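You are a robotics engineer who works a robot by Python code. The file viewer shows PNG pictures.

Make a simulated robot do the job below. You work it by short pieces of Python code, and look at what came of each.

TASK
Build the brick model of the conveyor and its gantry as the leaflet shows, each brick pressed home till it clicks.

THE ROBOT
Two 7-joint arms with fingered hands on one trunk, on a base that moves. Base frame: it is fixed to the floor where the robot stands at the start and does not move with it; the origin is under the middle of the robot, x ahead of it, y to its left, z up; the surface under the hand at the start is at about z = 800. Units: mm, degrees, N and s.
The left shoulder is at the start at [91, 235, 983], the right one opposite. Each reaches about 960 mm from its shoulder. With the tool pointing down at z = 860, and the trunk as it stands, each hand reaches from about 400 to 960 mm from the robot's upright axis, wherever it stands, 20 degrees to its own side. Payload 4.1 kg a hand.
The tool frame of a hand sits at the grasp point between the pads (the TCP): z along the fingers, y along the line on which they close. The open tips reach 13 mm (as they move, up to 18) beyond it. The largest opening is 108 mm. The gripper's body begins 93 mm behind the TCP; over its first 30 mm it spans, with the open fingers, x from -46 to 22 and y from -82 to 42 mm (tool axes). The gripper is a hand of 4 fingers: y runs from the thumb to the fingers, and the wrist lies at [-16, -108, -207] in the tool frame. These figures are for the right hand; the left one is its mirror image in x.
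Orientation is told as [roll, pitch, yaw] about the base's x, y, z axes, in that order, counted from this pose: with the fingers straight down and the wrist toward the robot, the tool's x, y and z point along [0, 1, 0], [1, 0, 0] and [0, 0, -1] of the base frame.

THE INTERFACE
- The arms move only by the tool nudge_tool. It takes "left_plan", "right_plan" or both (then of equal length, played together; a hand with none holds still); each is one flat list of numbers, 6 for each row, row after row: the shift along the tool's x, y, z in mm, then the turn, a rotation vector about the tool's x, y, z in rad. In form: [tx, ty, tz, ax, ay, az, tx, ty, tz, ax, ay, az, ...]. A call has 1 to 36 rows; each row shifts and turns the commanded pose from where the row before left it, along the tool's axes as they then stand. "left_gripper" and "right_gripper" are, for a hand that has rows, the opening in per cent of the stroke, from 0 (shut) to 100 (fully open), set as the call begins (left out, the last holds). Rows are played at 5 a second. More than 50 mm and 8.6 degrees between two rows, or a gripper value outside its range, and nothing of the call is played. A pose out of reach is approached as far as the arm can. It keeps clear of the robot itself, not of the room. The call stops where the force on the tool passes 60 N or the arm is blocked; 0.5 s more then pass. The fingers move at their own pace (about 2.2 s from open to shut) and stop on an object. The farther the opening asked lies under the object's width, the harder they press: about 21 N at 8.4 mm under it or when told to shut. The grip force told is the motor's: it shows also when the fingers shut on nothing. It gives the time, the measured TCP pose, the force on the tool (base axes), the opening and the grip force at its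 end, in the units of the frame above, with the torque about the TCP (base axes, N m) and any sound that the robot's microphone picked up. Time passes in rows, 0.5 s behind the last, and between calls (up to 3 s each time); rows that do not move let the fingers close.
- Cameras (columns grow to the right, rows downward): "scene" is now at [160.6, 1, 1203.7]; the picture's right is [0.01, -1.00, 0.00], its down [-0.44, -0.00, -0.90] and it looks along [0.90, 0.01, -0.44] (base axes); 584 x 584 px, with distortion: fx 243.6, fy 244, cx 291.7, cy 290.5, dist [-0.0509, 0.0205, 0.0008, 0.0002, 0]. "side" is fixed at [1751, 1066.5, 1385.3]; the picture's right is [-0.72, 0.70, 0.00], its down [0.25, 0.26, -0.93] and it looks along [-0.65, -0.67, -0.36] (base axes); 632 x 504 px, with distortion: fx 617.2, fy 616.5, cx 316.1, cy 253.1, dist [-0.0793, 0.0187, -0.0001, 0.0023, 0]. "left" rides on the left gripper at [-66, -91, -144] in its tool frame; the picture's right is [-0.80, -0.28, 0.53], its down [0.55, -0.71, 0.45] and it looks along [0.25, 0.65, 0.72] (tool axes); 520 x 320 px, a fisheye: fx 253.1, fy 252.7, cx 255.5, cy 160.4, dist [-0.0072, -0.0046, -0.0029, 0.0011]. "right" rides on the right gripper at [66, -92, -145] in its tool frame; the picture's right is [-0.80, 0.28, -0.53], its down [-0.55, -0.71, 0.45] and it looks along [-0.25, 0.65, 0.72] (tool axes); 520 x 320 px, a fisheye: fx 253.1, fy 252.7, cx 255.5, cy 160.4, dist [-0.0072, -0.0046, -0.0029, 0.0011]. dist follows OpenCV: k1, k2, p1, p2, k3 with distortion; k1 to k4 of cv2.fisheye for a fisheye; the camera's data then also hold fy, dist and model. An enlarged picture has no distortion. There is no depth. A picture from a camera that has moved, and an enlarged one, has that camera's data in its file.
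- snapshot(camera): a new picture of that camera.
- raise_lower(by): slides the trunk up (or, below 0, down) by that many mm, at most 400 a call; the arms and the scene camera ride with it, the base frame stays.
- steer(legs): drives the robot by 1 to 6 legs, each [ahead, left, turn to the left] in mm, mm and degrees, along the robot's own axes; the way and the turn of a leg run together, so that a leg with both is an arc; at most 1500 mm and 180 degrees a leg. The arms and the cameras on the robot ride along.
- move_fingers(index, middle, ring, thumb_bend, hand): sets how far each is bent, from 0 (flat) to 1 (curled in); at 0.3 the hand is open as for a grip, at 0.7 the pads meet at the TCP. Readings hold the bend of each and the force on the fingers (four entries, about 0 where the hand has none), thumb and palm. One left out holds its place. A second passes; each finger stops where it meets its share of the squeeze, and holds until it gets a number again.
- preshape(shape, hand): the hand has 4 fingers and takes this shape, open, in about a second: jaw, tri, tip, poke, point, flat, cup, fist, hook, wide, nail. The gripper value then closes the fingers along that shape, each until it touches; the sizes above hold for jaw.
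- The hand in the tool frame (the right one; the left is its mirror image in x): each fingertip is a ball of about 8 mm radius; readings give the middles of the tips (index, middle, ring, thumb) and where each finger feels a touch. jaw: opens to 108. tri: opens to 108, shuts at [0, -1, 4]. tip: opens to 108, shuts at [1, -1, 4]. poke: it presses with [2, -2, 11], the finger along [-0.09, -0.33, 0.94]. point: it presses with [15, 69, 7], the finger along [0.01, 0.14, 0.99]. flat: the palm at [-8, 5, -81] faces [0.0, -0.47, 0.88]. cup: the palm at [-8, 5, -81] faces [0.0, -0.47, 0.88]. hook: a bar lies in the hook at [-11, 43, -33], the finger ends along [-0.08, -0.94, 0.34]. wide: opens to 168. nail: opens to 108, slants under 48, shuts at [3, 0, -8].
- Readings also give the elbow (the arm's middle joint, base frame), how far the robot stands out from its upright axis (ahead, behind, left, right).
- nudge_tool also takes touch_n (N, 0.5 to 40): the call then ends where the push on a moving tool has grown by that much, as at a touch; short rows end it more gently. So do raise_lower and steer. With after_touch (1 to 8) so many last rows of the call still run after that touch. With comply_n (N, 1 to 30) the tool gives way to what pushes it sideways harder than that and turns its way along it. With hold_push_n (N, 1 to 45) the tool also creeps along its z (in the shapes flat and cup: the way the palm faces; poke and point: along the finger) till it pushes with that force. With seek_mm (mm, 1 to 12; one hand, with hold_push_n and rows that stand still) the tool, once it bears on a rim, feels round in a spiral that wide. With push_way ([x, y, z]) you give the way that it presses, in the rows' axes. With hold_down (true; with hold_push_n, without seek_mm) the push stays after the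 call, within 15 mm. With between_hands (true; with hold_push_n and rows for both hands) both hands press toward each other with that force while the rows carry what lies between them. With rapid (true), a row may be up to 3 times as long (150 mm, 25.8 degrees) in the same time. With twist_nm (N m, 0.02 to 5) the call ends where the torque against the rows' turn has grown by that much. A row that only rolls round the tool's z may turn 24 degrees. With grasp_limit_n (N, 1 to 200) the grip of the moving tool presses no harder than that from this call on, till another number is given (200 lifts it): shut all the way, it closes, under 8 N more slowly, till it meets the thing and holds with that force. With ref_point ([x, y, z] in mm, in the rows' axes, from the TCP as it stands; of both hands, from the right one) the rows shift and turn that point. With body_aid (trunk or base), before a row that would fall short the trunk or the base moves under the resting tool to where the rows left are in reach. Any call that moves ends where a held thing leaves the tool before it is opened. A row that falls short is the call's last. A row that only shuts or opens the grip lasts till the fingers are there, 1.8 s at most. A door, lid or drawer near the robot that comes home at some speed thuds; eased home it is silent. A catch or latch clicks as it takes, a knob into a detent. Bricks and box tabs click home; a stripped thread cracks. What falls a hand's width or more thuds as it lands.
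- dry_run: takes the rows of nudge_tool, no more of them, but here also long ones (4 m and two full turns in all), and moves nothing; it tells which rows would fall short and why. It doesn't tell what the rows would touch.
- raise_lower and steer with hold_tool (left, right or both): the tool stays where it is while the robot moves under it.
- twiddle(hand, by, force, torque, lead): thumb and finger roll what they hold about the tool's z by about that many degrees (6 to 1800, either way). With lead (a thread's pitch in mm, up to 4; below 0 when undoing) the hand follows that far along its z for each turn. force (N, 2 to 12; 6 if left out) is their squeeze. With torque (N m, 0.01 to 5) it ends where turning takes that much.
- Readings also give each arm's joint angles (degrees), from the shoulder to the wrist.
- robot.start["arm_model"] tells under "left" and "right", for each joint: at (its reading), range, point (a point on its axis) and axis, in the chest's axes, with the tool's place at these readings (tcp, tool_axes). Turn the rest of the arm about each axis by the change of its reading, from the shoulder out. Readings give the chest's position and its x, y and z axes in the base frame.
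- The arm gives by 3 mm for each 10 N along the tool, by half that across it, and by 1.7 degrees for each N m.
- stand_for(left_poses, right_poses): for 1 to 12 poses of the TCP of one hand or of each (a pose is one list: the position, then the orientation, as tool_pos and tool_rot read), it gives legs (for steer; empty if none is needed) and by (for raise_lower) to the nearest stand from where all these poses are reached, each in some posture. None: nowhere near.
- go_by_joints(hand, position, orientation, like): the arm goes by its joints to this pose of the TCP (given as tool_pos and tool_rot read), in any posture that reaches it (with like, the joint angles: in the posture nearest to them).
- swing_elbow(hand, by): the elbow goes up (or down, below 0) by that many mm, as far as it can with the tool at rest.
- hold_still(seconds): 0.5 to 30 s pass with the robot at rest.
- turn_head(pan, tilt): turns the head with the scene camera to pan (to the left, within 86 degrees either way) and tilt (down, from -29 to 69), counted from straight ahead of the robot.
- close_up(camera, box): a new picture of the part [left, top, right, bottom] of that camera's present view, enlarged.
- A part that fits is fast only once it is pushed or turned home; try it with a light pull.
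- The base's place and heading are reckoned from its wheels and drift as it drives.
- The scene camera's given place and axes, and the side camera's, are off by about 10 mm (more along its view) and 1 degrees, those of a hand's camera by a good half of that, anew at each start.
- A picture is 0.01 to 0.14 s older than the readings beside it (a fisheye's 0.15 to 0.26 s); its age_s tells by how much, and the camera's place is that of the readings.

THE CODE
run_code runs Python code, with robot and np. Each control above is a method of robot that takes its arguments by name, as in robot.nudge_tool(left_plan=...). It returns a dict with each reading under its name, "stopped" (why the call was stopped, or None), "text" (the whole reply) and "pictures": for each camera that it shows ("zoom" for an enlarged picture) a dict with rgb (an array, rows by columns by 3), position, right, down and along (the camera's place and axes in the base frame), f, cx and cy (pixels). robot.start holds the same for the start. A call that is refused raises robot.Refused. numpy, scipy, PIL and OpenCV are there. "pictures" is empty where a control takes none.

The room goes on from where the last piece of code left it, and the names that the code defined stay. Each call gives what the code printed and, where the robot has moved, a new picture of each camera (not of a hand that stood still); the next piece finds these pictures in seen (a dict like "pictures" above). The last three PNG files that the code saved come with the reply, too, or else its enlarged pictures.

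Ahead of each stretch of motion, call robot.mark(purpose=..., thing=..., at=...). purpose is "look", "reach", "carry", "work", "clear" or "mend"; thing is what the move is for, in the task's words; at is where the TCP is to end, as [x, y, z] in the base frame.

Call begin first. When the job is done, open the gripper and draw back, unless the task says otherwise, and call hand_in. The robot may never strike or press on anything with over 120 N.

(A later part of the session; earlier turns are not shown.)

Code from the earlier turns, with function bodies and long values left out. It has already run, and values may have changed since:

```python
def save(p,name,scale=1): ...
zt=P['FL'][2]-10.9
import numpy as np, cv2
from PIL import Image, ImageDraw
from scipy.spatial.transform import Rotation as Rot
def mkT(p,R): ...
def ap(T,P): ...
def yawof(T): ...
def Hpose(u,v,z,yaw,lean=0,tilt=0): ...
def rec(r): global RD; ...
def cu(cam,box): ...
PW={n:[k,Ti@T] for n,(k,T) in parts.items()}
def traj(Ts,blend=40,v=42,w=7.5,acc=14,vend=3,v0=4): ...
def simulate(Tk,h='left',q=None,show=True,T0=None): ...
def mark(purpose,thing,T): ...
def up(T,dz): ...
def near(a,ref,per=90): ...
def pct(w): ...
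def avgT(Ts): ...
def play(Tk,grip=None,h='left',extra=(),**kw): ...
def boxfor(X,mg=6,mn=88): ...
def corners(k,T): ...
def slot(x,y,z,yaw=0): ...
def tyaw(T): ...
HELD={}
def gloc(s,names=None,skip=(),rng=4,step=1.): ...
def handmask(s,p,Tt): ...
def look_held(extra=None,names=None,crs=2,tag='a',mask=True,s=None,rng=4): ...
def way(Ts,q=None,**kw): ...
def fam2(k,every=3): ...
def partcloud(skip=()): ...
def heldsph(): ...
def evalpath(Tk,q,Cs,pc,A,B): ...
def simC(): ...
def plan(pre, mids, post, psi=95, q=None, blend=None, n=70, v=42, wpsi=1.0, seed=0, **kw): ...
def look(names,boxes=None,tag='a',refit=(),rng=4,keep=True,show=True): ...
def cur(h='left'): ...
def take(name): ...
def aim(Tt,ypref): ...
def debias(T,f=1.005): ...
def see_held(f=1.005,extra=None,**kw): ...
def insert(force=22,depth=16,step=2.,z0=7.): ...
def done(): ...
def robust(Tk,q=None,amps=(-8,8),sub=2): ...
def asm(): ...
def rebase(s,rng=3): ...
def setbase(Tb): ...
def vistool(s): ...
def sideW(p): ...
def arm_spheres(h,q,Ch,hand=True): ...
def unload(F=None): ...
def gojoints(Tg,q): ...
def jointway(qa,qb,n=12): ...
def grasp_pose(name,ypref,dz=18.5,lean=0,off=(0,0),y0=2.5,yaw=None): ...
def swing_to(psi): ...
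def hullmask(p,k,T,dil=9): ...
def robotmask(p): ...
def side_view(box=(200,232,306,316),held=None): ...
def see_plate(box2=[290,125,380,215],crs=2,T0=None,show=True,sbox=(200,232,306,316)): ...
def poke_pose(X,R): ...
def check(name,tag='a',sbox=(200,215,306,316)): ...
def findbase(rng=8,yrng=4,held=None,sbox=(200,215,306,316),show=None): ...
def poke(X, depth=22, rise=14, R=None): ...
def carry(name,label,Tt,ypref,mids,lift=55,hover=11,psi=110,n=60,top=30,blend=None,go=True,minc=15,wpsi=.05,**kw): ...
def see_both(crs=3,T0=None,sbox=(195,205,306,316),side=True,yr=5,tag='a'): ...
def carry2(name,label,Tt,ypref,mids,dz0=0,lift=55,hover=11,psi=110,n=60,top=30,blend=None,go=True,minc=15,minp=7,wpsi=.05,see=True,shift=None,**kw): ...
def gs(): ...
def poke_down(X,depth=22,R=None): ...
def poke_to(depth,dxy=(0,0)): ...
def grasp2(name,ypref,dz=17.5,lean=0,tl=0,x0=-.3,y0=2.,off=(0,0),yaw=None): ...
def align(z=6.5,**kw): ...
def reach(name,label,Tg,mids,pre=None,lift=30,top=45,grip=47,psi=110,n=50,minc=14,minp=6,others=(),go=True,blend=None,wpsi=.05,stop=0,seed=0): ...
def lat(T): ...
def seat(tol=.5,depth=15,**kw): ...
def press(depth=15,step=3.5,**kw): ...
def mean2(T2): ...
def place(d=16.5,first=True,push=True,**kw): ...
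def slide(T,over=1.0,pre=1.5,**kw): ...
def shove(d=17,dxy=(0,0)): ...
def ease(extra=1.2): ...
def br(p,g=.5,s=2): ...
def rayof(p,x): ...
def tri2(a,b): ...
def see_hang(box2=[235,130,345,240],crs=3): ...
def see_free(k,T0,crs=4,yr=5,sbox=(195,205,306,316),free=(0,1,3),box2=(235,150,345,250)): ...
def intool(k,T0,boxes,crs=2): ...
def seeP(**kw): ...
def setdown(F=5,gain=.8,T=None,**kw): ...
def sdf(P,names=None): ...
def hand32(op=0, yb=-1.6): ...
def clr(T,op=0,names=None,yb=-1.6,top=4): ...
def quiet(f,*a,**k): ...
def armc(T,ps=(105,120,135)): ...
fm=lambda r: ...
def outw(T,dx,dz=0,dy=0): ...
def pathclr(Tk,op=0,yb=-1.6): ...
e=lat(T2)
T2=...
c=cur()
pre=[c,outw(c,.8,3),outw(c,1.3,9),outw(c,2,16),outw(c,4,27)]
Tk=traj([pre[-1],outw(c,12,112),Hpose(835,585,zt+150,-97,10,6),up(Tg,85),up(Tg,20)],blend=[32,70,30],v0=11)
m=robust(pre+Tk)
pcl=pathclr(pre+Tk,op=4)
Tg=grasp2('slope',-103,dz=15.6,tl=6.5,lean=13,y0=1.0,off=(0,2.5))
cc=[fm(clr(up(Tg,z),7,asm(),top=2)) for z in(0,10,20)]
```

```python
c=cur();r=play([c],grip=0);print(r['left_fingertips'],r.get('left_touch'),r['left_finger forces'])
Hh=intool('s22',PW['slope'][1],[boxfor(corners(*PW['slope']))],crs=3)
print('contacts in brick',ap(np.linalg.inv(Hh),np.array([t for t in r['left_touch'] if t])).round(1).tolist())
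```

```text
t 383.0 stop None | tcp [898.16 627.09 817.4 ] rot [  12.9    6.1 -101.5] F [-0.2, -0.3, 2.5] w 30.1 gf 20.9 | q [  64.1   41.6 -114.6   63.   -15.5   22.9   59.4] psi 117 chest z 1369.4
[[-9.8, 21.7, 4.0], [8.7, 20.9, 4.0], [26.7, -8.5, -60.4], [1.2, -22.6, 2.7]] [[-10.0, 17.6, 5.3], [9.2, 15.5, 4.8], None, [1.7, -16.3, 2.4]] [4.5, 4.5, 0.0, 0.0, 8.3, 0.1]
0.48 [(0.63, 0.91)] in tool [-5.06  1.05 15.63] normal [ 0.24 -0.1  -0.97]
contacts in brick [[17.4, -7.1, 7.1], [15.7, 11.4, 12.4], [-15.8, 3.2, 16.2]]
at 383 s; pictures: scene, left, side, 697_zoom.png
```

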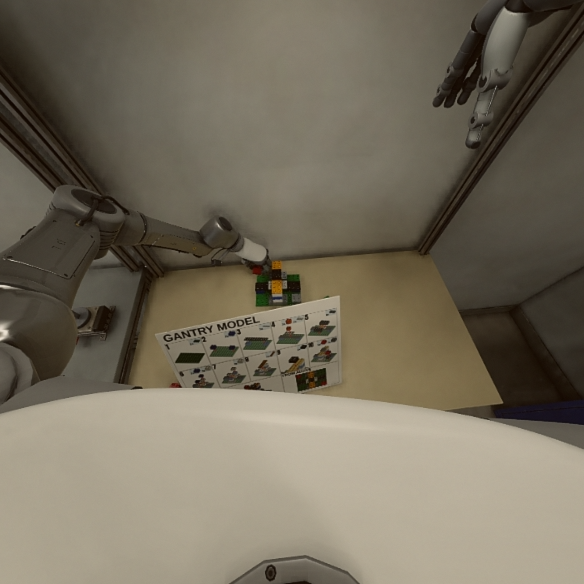

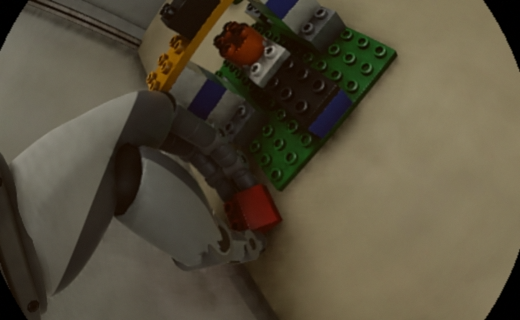

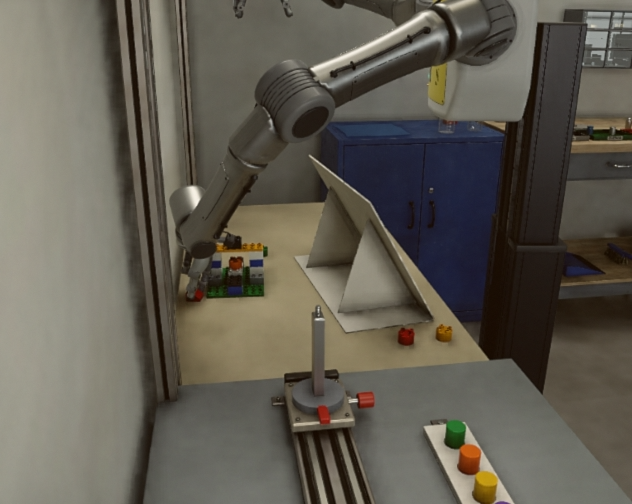

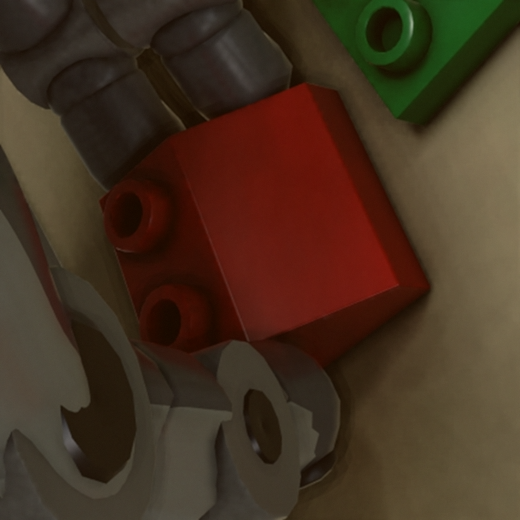

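```python
PW.pop('slope');HELD.clear();HELD.update(name='slope',kind='s22',H=Hh,label='red slope brick',goal=slot(64,-48,25.6));Tp=HELD['goal']@np.linalg.inv(Hh);c=cur();print(Tp[:3,3],tyaw(Tp))
Tk=traj([c,up(c,135),Hpose(825,555,zt+168,-96,13,6),outw(Tp,16,108),outw(Tp,9,40),outw(Tp,6,13)],blend=[35,60,34,14],v=38);Q,w=simulate(Tk);m=robust(Tk);pcl=pathclr(Tk);print(pcl)
if m>15 and min(min(x) for x in pcl[3:])>=5:
    mark('carry','red slope brick',Tp);r=play([c,c]+Tk+[Tk[-1]]);print(r.get('left_touch'),r['left_finger forces'])
    findbase(sbox=(195,205,306,316));HELD['goal']=slot(64,-48,25.6)
    T2=see_both();print(lat(T2),lat(HELD['both']),HELD['H'][:3,2]);print(fm(clr(HELD['goal']@np.linalg.inv(HELD['H']),0,asm(),yb=-.6)))
```

```text
[754.99 494.46 843.09] -92.49825233177577
sim n 14 err 0.0 worst {'leaf': (43, 10), 'nb': (121, 3), 'wall': (28, 0)} q [  82.   30. -133.   94.  -20.  -15.   93.] psi [118, 121, 125, 129, 133, 132, 129, 129] maxdq 7.0
 robust (leaf,nb,wall,psi,J6) [(42, 123, 28, 126, -16), (42, 118, 29, 131, -15)]
[(13, 10), (17, 18), (17, 28), (19, 45), (27, 51), (36, 51), (47, 54), (48, 54), (54, 57), (50, 48), (42, 40), (38, 34), (36, 35), (37, 34), (42, 33), (39, 32), (40, 35), (41, 39), (47, 48), (41, 46), (34, 45), (28, 43), (21, 34), (17, 25), (15, 17), (14, 13), (13, 9)]
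t 386.9 stop None | tcp [750.52 487.34 855.5 ] rot [ 13.7   5.8 -92.9] F [-0.5, 0.4, 0.1] w 26.9 gf 20.9 | q [  80.6   31.  -132.2   94.2  -18.6  -15.2   90.1] psi 127 chest z 1369.9
[[-8.8, 17.6, 3.8], [9.6, 16.2, 4.1], None, [0.9, -14.7, 2.0]] [8.9, 9.7, 0.0, 0.0, 18.8, 0.0]
 base shift [-0.07  0.05 -0.1 ] score 0.44
 loc 0.46 [0.75, 0.88, 0.69, 0.62, 0.76, 0.71, 0.81, 0.96, 0.98, 0.84, 0.88, 0.66] vis-est [-0.42 -0.29 -2.96] vis-read [ 3.72  0.84 -2.37]
 hand 0.47 [(0.41, 0.85)] ('offset', array([ 6.98, -0.87, 11.2 ]), 'rot', array([0.76, 1.73, 0.01]))
 side (np.float64(0.44), [('base', 0.42, 0.75), ('blue2', 0.58, 0.78), ('blue4', 0.56, 0.58), ('blackP', 0.58, 0.71), ('whiteP', 0.46, 0.67), ('orange', 0.53, 0.55), ('greyL1', 0.3, 0.67), ('greyL2', 0.55, 0.75), ('white2', 0.57, 0.93), ('white4', 0.31, 0.73), ('blue1', 0.3, 0.85), ('blue3', 0.34, 0.94), ('white1', 0.49, 0.81), ('yellowP', 0.36, 0.68), ('black', 0.46, 0.67), ('grey', 0.54, 0.94)])
 both [(0.44, 0.85), (0.1, 0.09)] ('offset', array([ 6.75, -1.15, 11.62]), 'rot', array([0.77, 1.76, 0.03]))
 in tool [-5.35  1.48 14.31]
[-1.25 -6.92 11.2 ] [-1.53 -6.67 11.62] [ 0.22 -0.07 -0.97]
[('fin1', 'grey', 0.4), ('thMP', 'yellowP', 1.7), ('thumb2', 'yellowP', 2.5), ('thumb3', 'yellowP', 3.1)]
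at 387 s; pictures: scene, left, side
```

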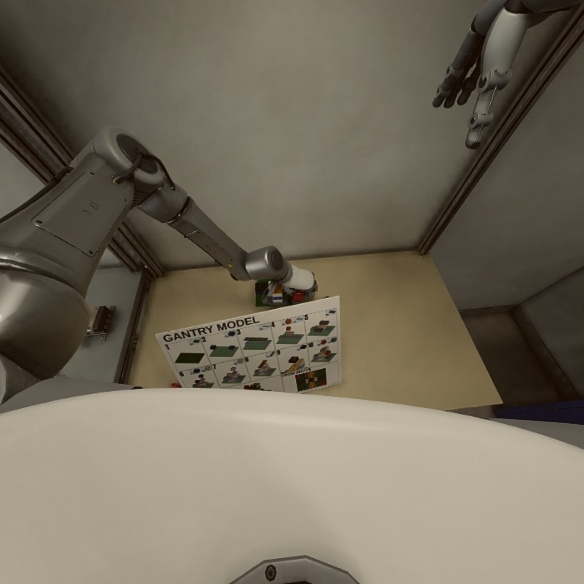

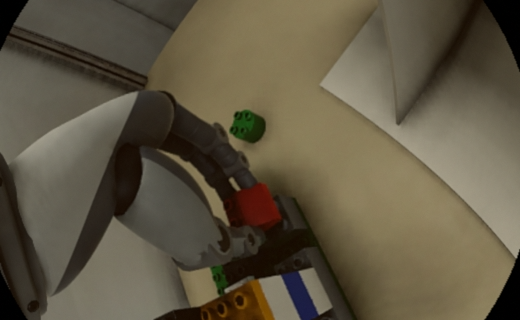

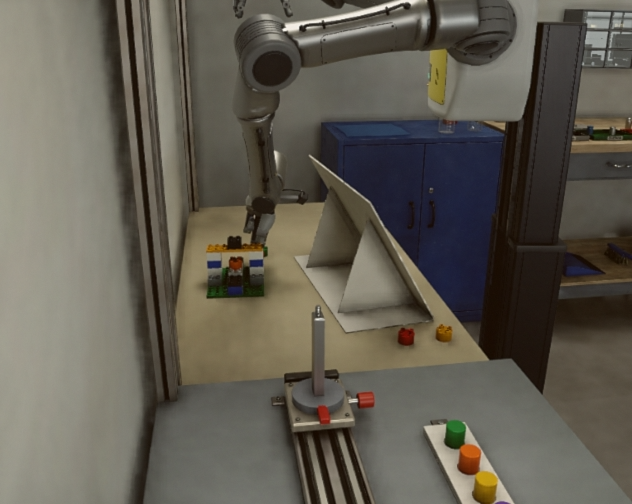

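View /workdir/runs/start0/a.png

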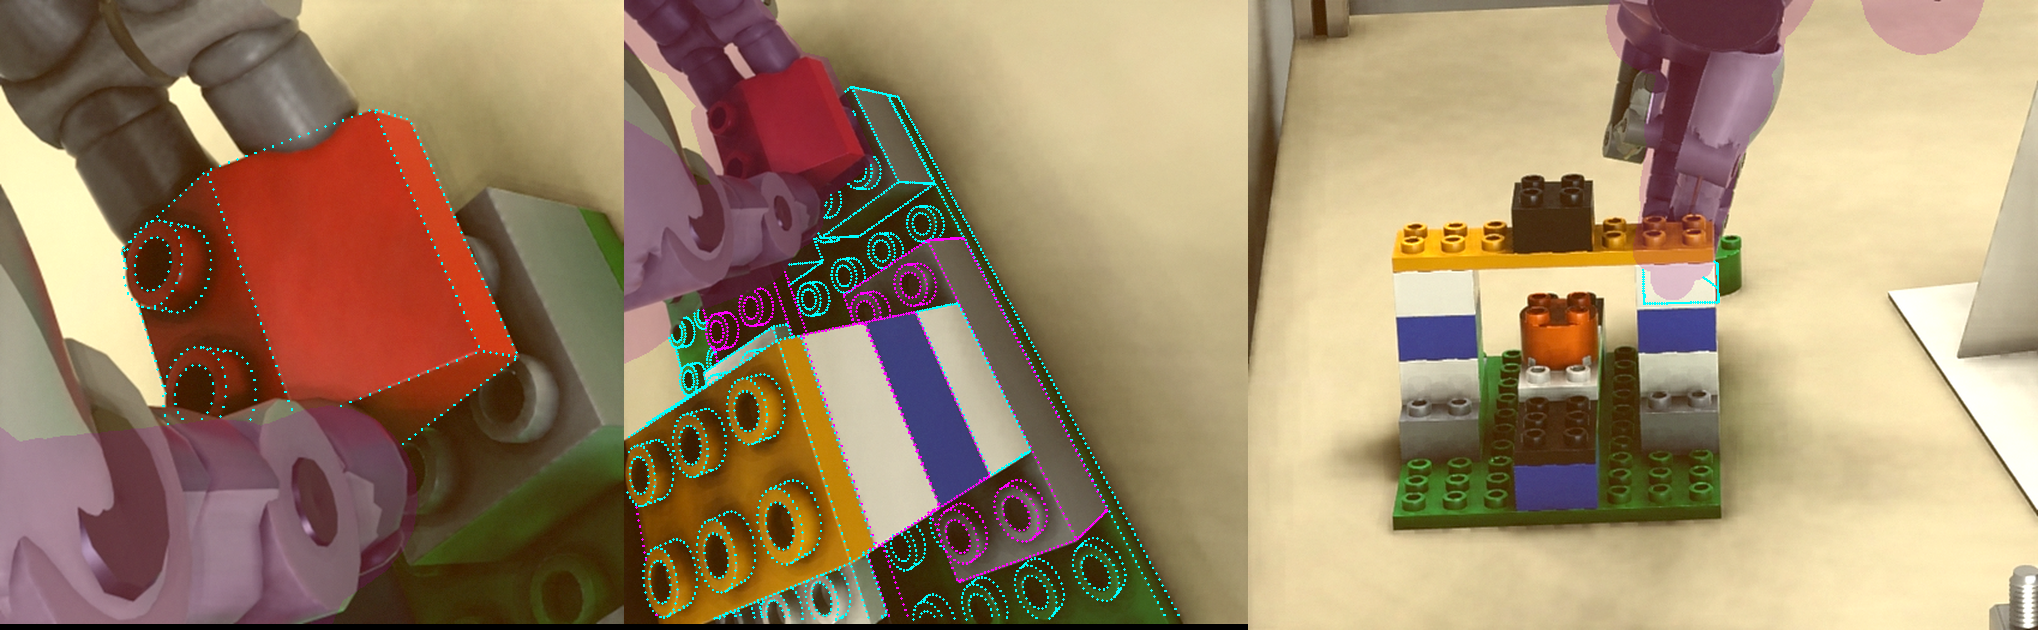

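```python
mean2(T2);Tp=HELD['goal']@np.linalg.inv(HELD['H']);c=cur()
r=play([avgT([c,up(Tp,10)]),up(Tp,9),up(Tp,7.6),up(Tp,6.5),up(Tp,6.5)]);T2=mean2(see_both(crs=2));print(lat(T2),HELD['H'][:3,2])
sc=cu('scene',(262,272,322,322));Image.fromarray(br(sc,.5,1.5)).save('d.png')
```

```text
t 388.4 stop None | tcp [752.8  493.47 850.2 ] rot [ 13.2   4.1 -93. ] F [0.1, -1.3, -0.4] w 26.8 gf 20.9 | q [  77.4   33.6 -129.2   93.4  -21.2  -13.3   88.9] psi 124 chest z 1369.9
 loc 0.48 [0.75, 0.98, 0.92, 0.68, 0.43, 0.84, 0.78, 0.79, 0.79, 0.86, 0.56, 0.6, 0.89, 0.87, 0.86, 0.77] vis-est [-0.36  0.64  1.04] vis-read [ 2.69  2.58 -0.97]
 hand 0.46 [(0.46, 0.83)] ('offset', array([-0.68, -0.31,  7.54]), 'rot', array([-0.09,  0.31,  0.37]))
 side (np.float64(0.44), [('base', 0.41, 0.75), ('blue2', 0.57, 0.78), ('blue4', 0.47, 0.6), ('blackP', 0.57, 0.69), ('whiteP', 0.43, 0.66), ('orange', 0.51, 0.53), ('greyL1', 0.32, 0.66), ('greyL2', 0.54, 0.74), ('white2', 0.55, 0.94), ('white4', 0.34, 0.74), ('blue1', 0.3, 0.86), ('blue3', 0.39, 0.96), ('white1', 0.49, 0.82), ('yellowP', 0.36, 0.68), ('black', 0.46, 0.65), ('grey', 0.35, 0.92)])
 both [(0.54, 0.83), (0.4, 0.83)] ('offset', array([-0.7 , -0.31,  7.62]), 'rot', array([0.11, 0.24, 0.34]))
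 in tool [-5.42  1.27 14.08]
[-0.27  0.71  7.58] [ 0.23 -0.07 -0.97]
at 388 s; pictures: scene, left, side, d.png
```

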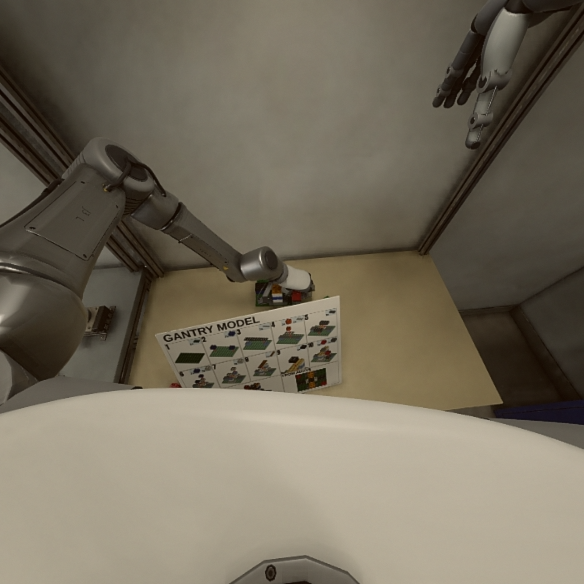

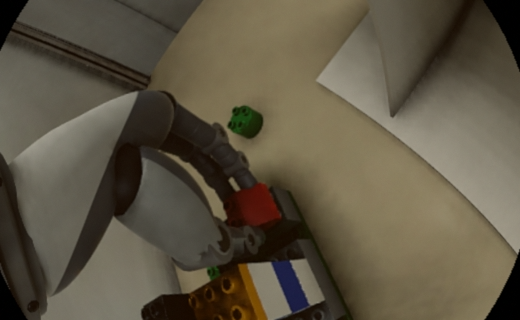

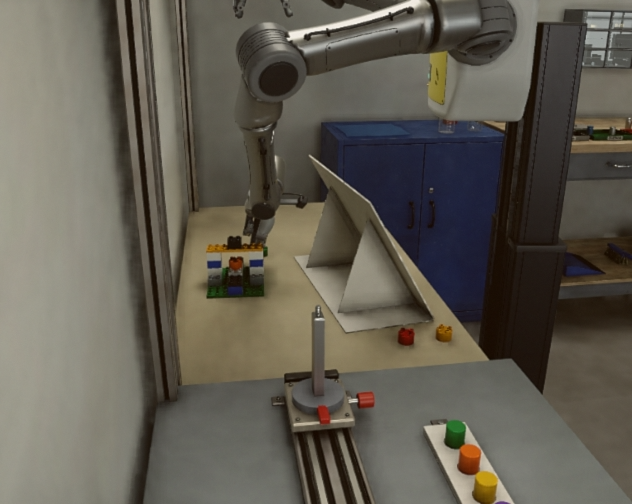

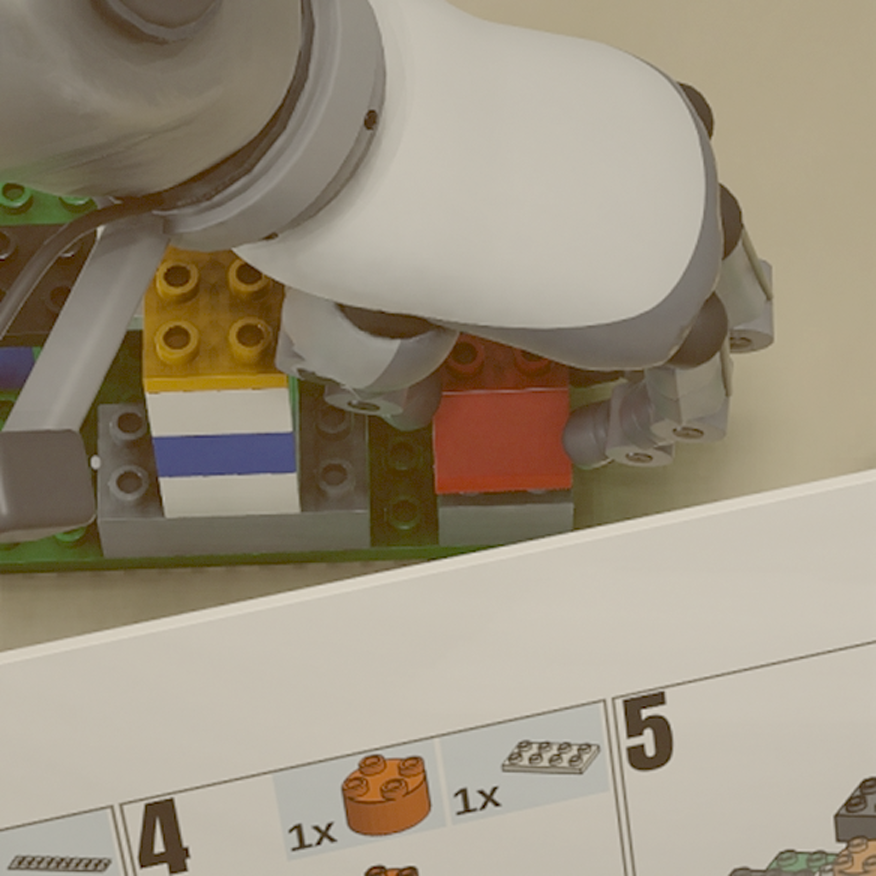

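```python
Tg=HELD['goal']@mkT([0,0,0],Rot.from_euler('y',1.1,degrees=True).as_matrix())@np.linalg.inv(HELD['H']);Tg[:2,3]+=lat(T2)[:2]*.2
mark('work','red slope brick',Tg)
r=play([up(Tg,z) for z in(7,6.2,5.4,4.4,3.4,2.4,1.2,0,-1.5,-3)],touch_n=5);T2=mean2(see_both(crs=1.5));print(lat(T2))
sc=cu('scene',(262,272,322,322));Image.fromarray(br(sc,.5,1.5)).save('d.png')
```

```text
t 390.4 stop stopped in row 8 (left hand): the force on the tool changed by as much as was asked; the commanded pose now lies on the row's line, as far along as the tool got | tcp [754.16 493.45 847.6 ] rot [ 13.2   4.9 -93. ] F [-0.1, -0.3, 0.7] w 26.8 gf 21.0 | q [  77.9   32.7 -130.1   92.9  -20.2  -13.4   88.9] psi 125 chest z 1369.9
   > stopped in row 8 (left hand): the force on the tool changed by as much as was asked; the commanded pose now lies on the row's line, as far along as the tool got
 loc 0.49 [0.79, 0.97, 0.85, 0.7, 0.37, 0.84, 0.78, 0.77, 0.95, 0.74, 0.92, 0.88, 0.86, 0.78] vis-est [-0.18  0.07 -0.27] vis-read [ 2.02  2.37 -1.77]
 hand 0.46 [(0.46, 0.87)] ('offset', array([-1.01,  0.14,  4.33]), 'rot', array([-0.29,  1.07, -0.12]))
 side (np.float64(0.44), [('base', 0.41, 0.74), ('blue2', 0.6, 0.78), ('blue4', 0.44, 0.59), ('blackP', 0.58, 0.69), ('whiteP', 0.43, 0.65), ('orange', 0.53, 0.53), ('greyL1', 0.31, 0.67), ('greyL2', 0.53, 0.75), ('white2', 0.56, 0.93), ('white4', 0.36, 0.75), ('blue1', 0.28, 0.85), ('blue3', 0.43, 0.94), ('white1', 0.51, 0.83), ('yellowP', 0.36, 0.69), ('black', 0.48, 0.65), ('grey', 0.26, 0.9)])
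 both [(0.56, 0.87), (0.31, 0.82)] ('offset', array([-1.07,  0.07,  4.49]), 'rot', array([-0.15,  1.02, -0.19]))
 in tool [-5.62  0.93 13.87]
[0.16 1.03 4.41]
at 390 s; pictures: scene, left, side, d.png
```

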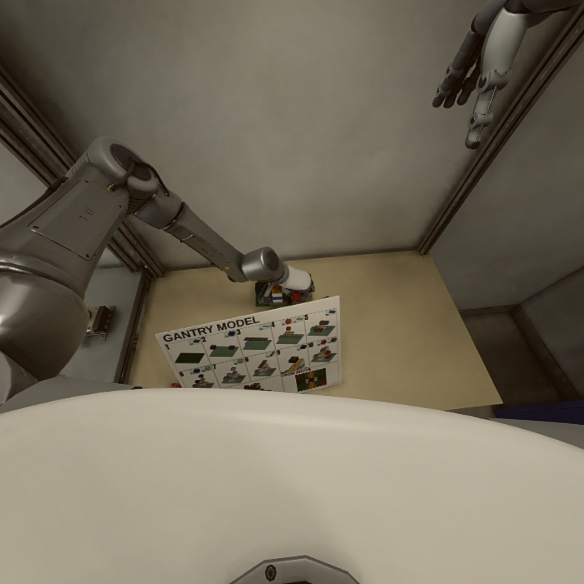

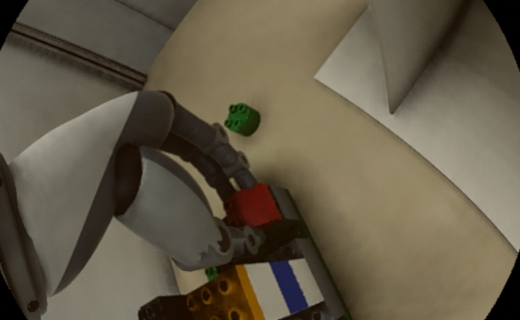

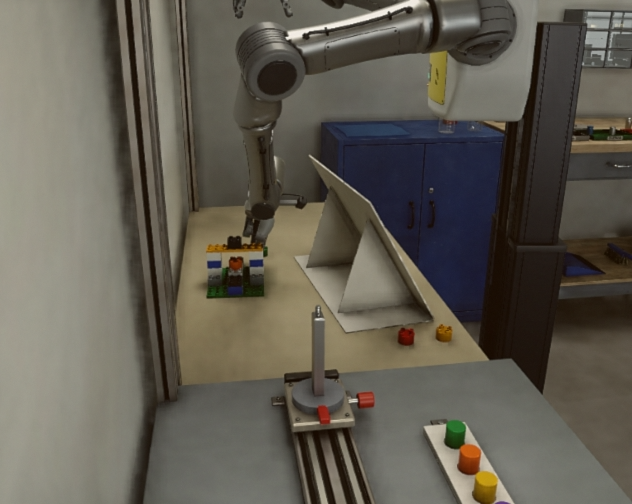

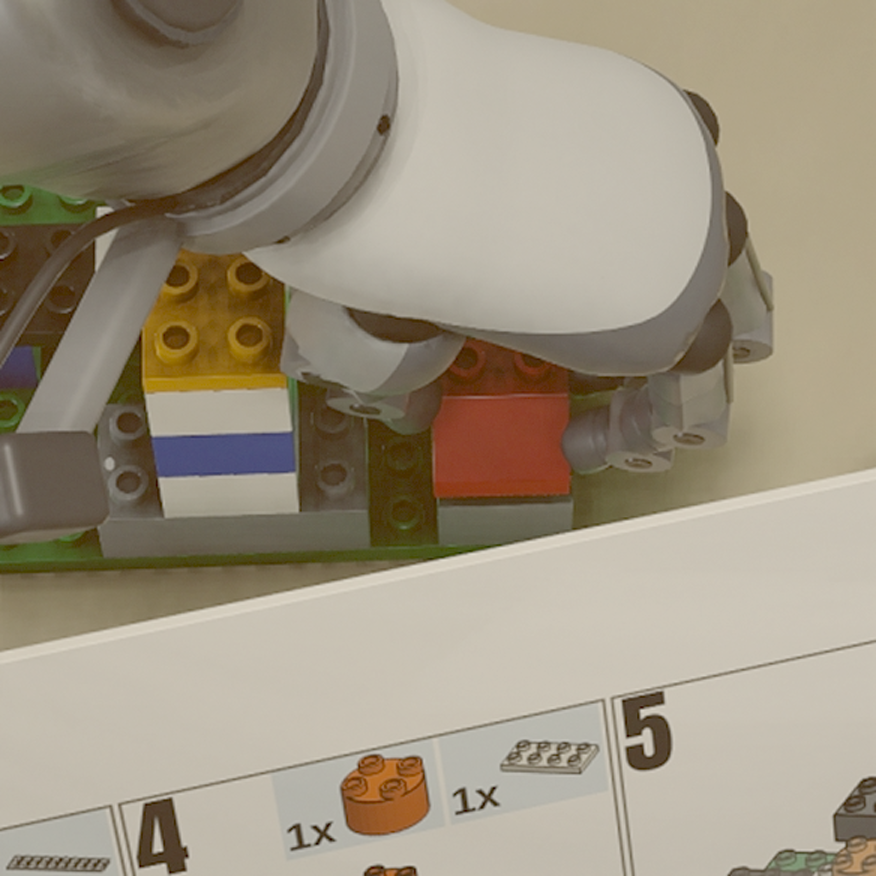

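```python
T2=slide(T2,over=.7,pre=1.7,crs=1.5)
```

```text
t 391.9 stop None | tcp [753.22 492.18 845.1 ] rot [ 13.3   4.9 -93. ] F [1.3, 0.1, 2.9] w 26.9 gf 21.2 | q [  77.8   32.4 -130.1   92.6  -20.   -13.4   88.9] psi 125 chest z 1369.9
 loc 0.5 [0.8, 0.96, 0.88, 0.68, 0.43, 0.79, 0.74, 0.78, 0.96, 0.98, 1.0, 0.99, 0.88, 0.85, 0.69] vis-est [0.29 0.46 0.53] vis-read [ 2.98  2.39 -0.69]
 hand 0.46 [(0.41, 0.86)] ('offset', array([0.09, 0.11, 2.97]), 'rot', array([-0.96,  1.7 ,  0.07]))
 side (np.float64(0.43), [('base', 0.42, 0.75), ('blue2', 0.56, 0.74), ('blue4', 0.47, 0.57), ('blackP', 0.57, 0.68), ('whiteP', 0.44, 0.68), ('orange', 0.55, 0.55), ('greyL1', 0.29, 0.65), ('greyL2', 0.53, 0.76), ('white2', 0.6, 0.89), ('white4', 0.35, 0.73), ('blue1', 0.31, 0.85), ('blue3', 0.4, 0.93), ('white1', 0.45, 0.82), ('yellowP', 0.38, 0.7), ('black', 0.45, 0.65), ('grey', 0.33, 0.9)])
 both [(0.52, 0.85), (0.44, 0.87)] ('offset', array([0.04, 0.03, 3.14]), 'rot', array([-0.86,  1.59, -0.02]))
 in tool [-5.71  0.81 13.8 ]
[ 0.11 -0.1   2.97] [ 0.02 -0.04  3.14]
at 392 s; pictures: scene, side
```

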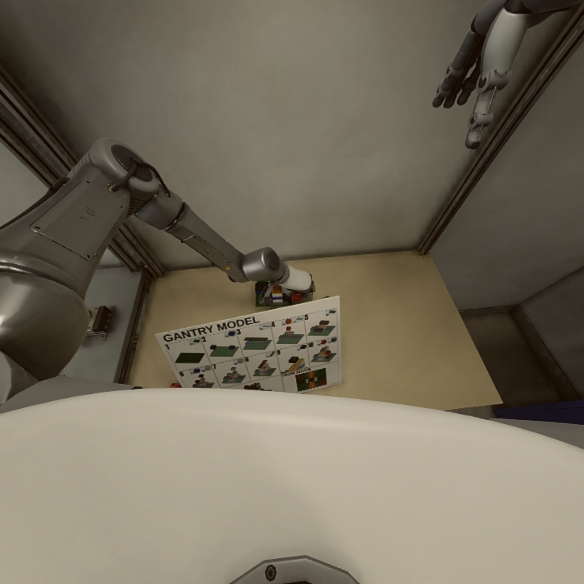

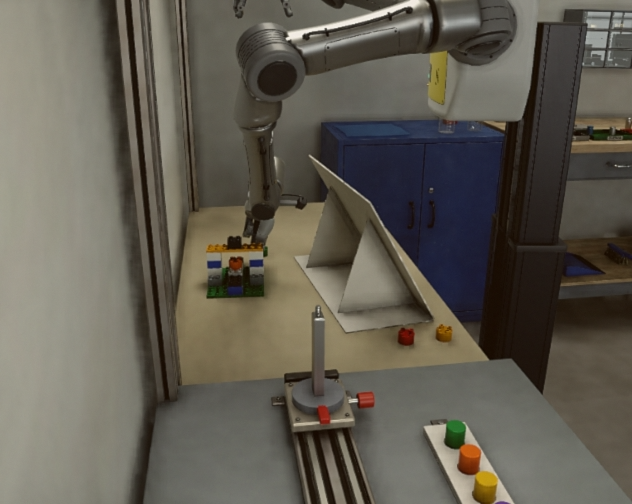

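```python
r=shove(15.5);T2=see_both(crs=1.5);print(lat(T2),lat(HELD['both']))
sc=cu('scene',(262,272,322,322));Image.fromarray(br(sc,.5,1.5)).save('d.png')
```

```text
t 393.4 stop None | tcp [753.29 490.52 837.9 ] rot [ 13.4   4.8 -93. ] F [1.7, 2.8, 19.6] w 27.8 gf 21.1 | q [  76.2   31.8 -129.3   90.9  -20.2  -13.1   88.1] psi 124 chest z 1370.7
   !! off by [-2.91 -4.05  8.99]
   > heard: click
[[-8.9, 18.7, 3.1], [10.0, 17.8, 2.3], [26.8, -5.3, -71.6], [1.2, -23.3, 2.7]] [8.8, 11.7, 0.0, 0.0, 23.0, 0.0]
 loc 0.48 [0.83, 0.94, 0.83, 0.68, 0.51, 0.77, 0.75, 0.93, 0.97, 0.99, 0.84, 0.74] vis-est [ 0.4  -0.18 -0.85] vis-read [ 2.6   2.12 -2.35]
 hand 0.23 [(0.49, 0.4)] ('offset', array([ 1.79, -1.11, -4.42]), 'rot', array([ 0.19, -1.52, -0.97]))
 side (np.float64(0.44), [('base', 0.42, 0.74), ('blue2', 0.62, 0.77), ('blue4', 0.56, 0.53), ('blackP', 0.57, 0.68), ('whiteP', 0.42, 0.68), ('orange', 0.53, 0.53), ('greyL1', 0.31, 0.69), ('greyL2', 0.49, 0.77), ('white2', 0.55, 0.93), ('white4', 0.36, 0.77), ('blue1', 0.26, 0.8), ('blue3', 0.31, 0.94), ('white1', 0.48, 0.76), ('yellowP', 0.35, 0.69), ('black', 0.44, 0.63), ('grey', 0.1, 1.0)])
 both [(0.58, 0.42)] ('offset', array([ 1.72, -1.27, -4.2 ]), 'rot', array([ 0.22, -1.7 , -1.07]))
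 in tool [-6.43  0.39 12.14]
[-1.21 -1.72 -4.42] [-1.36 -1.65 -4.2 ]
at 393 s; pictures: scene, left, side, d.png
```

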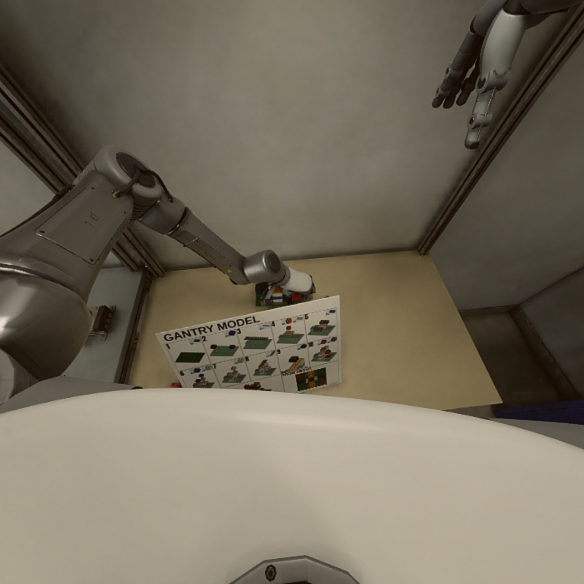

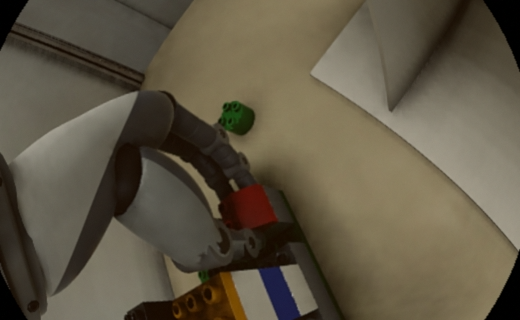

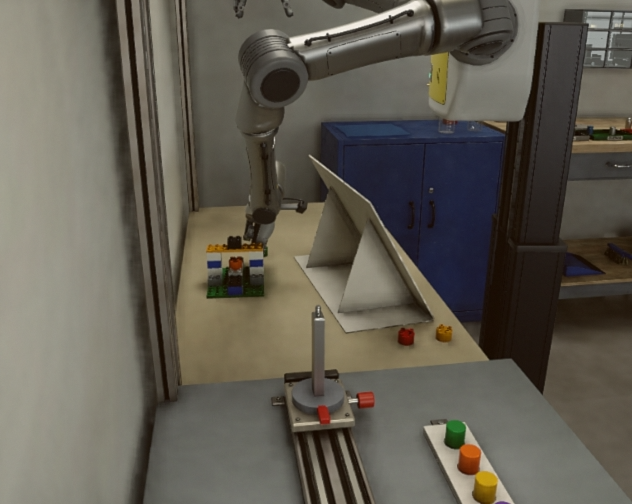

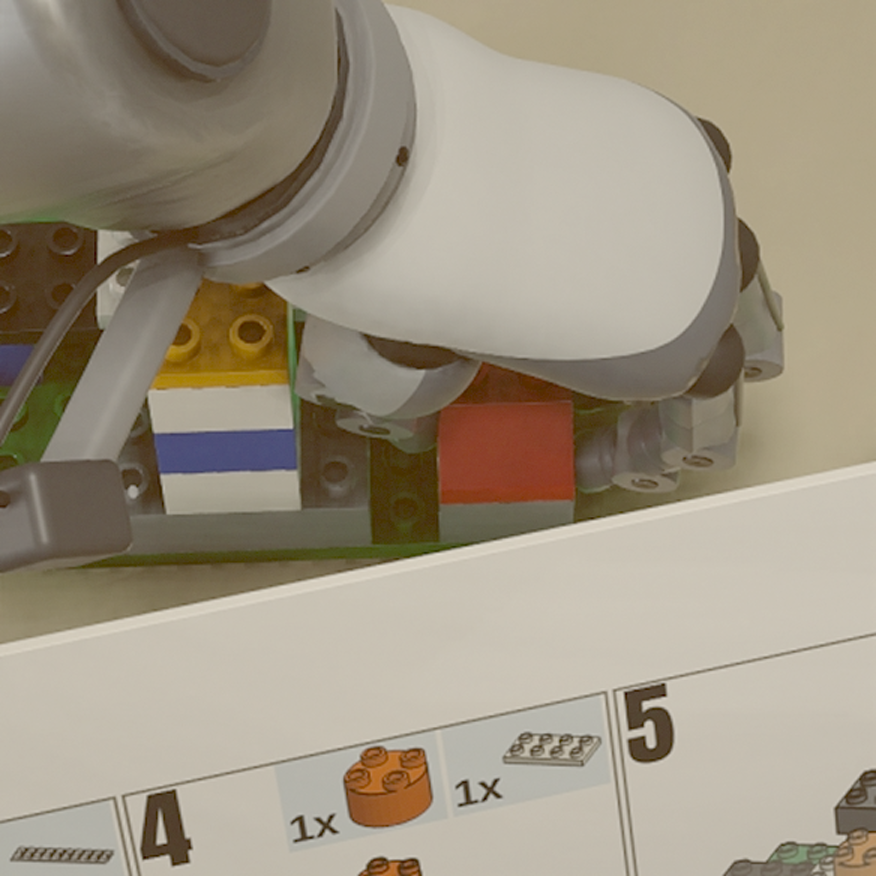

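```python
T2=see_both(crs=1,T0=HELD['goal']);print(lat(T2),lat(HELD['both']))
ease();done();findbase(sbox=(195,205,306,316))
Cs=simC();q0=np.array(RD['left_joint angles']);yb_=yawof(PW['base'][1])
for nm,z in(('green',6.4),('yellow',25.6),('red',44.8)):
    G0=slot(-64,48,z)
    for py in(-55,-45,-38,-30):
        Tp=Hpose(G0[0,3],G0[1,3],G0[2,3]+15,py)@mkT([0,2,0],np.eye(3));yw=near(yawof(PW[nm][1])+py-yb_,-65,90);Tg=quiet(grasp2,nm,yw,yaw=yw)
        print(nm,py,'pick',round(yw),fm(clr(Tp,0,asm(),top=2)),fm(clr(Tp,4,asm(),top=1)),armc(Tp,(120,)),'| pick',armc(Tg,(120,150)))
```

```text
loc 0.49 [0.81, 0.96, 0.82, 0.69, 0.78, 0.75, 0.77, 0.94, 0.92, 0.86, 0.71] vis-est [0.01 0.03 0.05] vis-read [ 2.61  2.15 -2.3 ]
 hand 0.46 [(0.38, 0.84)] ('offset', array([ 0.36,  0.42, -0.59]), 'rot', array([-0.21,  0.03, -0.2 ]))
 side (np.float64(0.43), [('base', 0.41, 0.75), ('blue2', 0.62, 0.78), ('blue4', 0.58, 0.55), ('blackP', 0.58, 0.69), ('whiteP', 0.43, 0.68), ('orange', 0.51, 0.54), ('greyL1', 0.32, 0.69), ('greyL2', 0.53, 0.74), ('white2', 0.56, 0.92), ('white4', 0.37, 0.78), ('blue1', 0.28, 0.8), ('blue3', 0.43, 0.91), ('white1', 0.45, 0.76), ('yellowP', 0.35, 0.7), ('black', 0.4, 0.63), ('grey', 0.26, 0.94)])
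 both [(0.43, 0.85), (0.2, 0.93)] ('offset', array([ 0.24,  0.24, -0.34]), 'rot', array([-0.2 , -0.06, -0.27]))
 in tool [-4.09 -1.33  8.94]
[ 0.4  -0.38 -0.59] [ 0.23 -0.26 -0.34]
t 395.1 stop None | tcp [752.73 491.83 838.8 ] rot [ 13.2   4.7 -93.1] F [-0.2, -0.6, 1.0] w 26.3 gf 20.8 | q [  76.4   32.4 -129.3   91.8  -20.2  -13.3   87.9] psi 124 chest z 1370.5
 base shift [-0.74  1.14  0.12] score 0.44
green -55 pick -105 [('fin1', 'greyL1', -1.7), ('fin1', 'base', -0.4)] [('fin1', 'greyL1', -4.5)] [(165, 38, 146, 0.0)] | pick [(90, 136, 260, 0.0), (76, 134, 322, 0.0)]
green -45 pick -95 [('fin1', 'base', -0.4), ('fin1', 'greyL1', 0.1)] [('fin1', 'greyL1', -2.4)] [(158, 36, 158, 0.0)] | pick [(72, 154, 248, 0.0), (72, 154, 248, 0.0)]
green -38 pick -88 [('fin1', 'base', -0.3), ('thumb1', 'base', 1.6)] [('fin1', 'greyL1', 0.0)] [(148, 36, 165, 0.0)] | pick [(59, 157, 245, 0.0), (59, 157, 245, 0.0)]
green -30 pick -80 [('thIP', 'blackP', 0.3), ('thumb1', 'blackP', 0.8)] [('thumb1', 'blackP', -1.4)] [(137, 37, 166, 0.0)] | pick [(47, 150, 253, 0.0), (47, 122, 259, 0.0)]
yellow -55 pick -88 [('fin3', 'white1', 2.3), ('fin2', 'white1', 2.3)] [('fin3', 'white1', 0.6)] [(157, 38, 146, 0.0)] | pick [(10, 393, 108, 0.0), (10, 393, 108, 0.0)]
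yellow -45 pick -78 [('fin3', 'white1', 6.1), ('fin2', 'white1', 6.1)] [('fin3', 'white1', 5.4)] [(149, 36, 156, 0.0)] | pick [(10, 441, 108, 0.0), (10, 441, 108, 0.0)]
yellow -38 pick -71 [('fin1', 'greyL1', 9.3), ('thumb1', 'blackP', 9.3)] [('thumb1', 'blackP', 6.3)] [(146, 36, 161, 0.0)] | pick [(12, 456, 109, 0.0), (12, 456, 109, 0.0)]
yellow -30 pick -63 [('thumb1', 'blackP', 7.8), ('fin1', 'greyL1', 10.7)] [('thumb1', 'blackP', 4.7)] [(136, 37, 161, 0.0)] | pick [(10, 478, 111, 0.0), (10, 478, 111, 0.0)]
red -55 pick -76 [('fin2', 'yellowP', 4.8), ('fin3', 'yellowP', 6.1)] [('fin2', 'yellowP', 2.9)] [(150, 38, 147, 0.0)] | pick [(26, 413, 92, 0.0), (26, 413, 107, 0.0)]
red -45 pick -66 [('fin2', 'yellowP', 7.9), ('fin3', 'yellowP', 9.1)] [('fin2', 'yellowP', 6.8)] [(142, 36, 155, 0.0)] | pick [(27, 395, 109, 0.0), (27, 395, 109, 0.0)]
red -38 pick -59 [('fin2', 'yellowP', 11.4), ('fin3', 'yellowP', 12.6)] [('fin2', 'yellowP', 10.9)] [(139, 36, 157, 0.0)] | pick [(28, 406, 111, 0.0), (28, 406, 111, 0.0)]
red -30 pick -51 [('fin2', 'yellowP', 16.0), ('fin2', 'white1', 17.1)] [('fin2', 'yellowP', 16.1)] [(135, 37, 158, 0.0)] | pick [(30, 404, 115, 0.0), (30, 404, 106, 0.0)]
at 395 s; pictures: scene, side
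```

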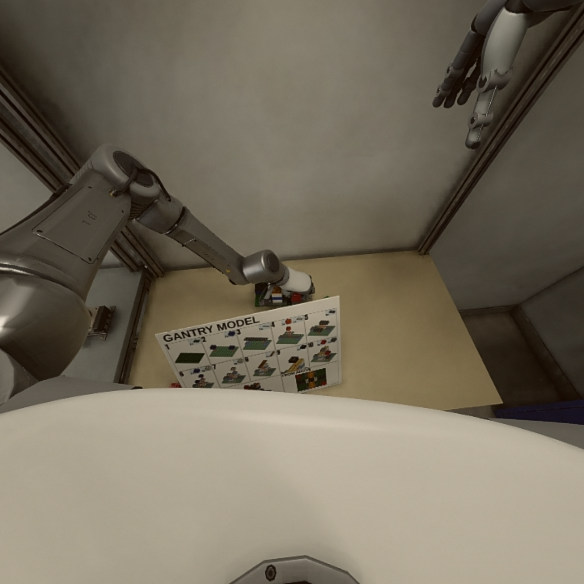

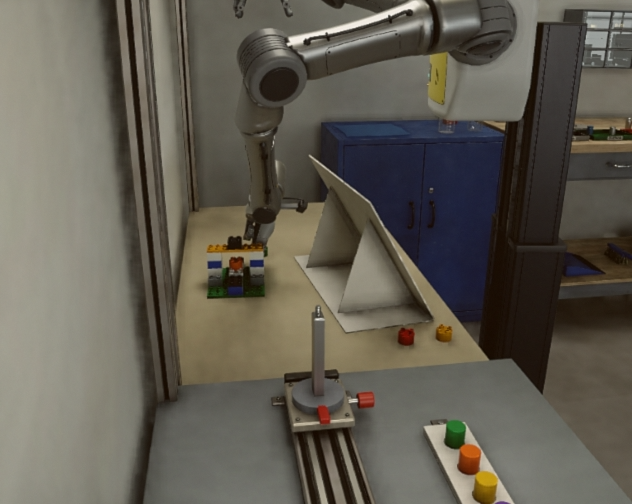

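```python
import inspect
from PIL import Image
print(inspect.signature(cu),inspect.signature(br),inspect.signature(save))
r1=robot.snapshot(camera='scene');r2=robot.snapshot(camera='side');r3=robot.snapshot(camera='left')
a=r1['pictures']['scene']['rgb'];b=r2['pictures']['side']['rgb'];c_=r3['pictures']['left']['rgb']
Image.fromarray(a).resize((1168,1168)).save('a.png');Image.fromarray(b).resize((1264,1008)).save('b.png');Image.fromarray(c_).resize((1040,640)).save('c.png')
print(r1['pictures']['scene'].keys())
print(cur())
```

```text
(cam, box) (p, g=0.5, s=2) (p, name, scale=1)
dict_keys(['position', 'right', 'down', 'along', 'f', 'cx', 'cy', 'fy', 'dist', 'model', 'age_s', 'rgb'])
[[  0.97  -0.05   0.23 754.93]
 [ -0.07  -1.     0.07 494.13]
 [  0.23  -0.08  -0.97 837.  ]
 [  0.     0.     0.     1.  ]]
at 395 s; pictures: a.png, b.png, c.png
```

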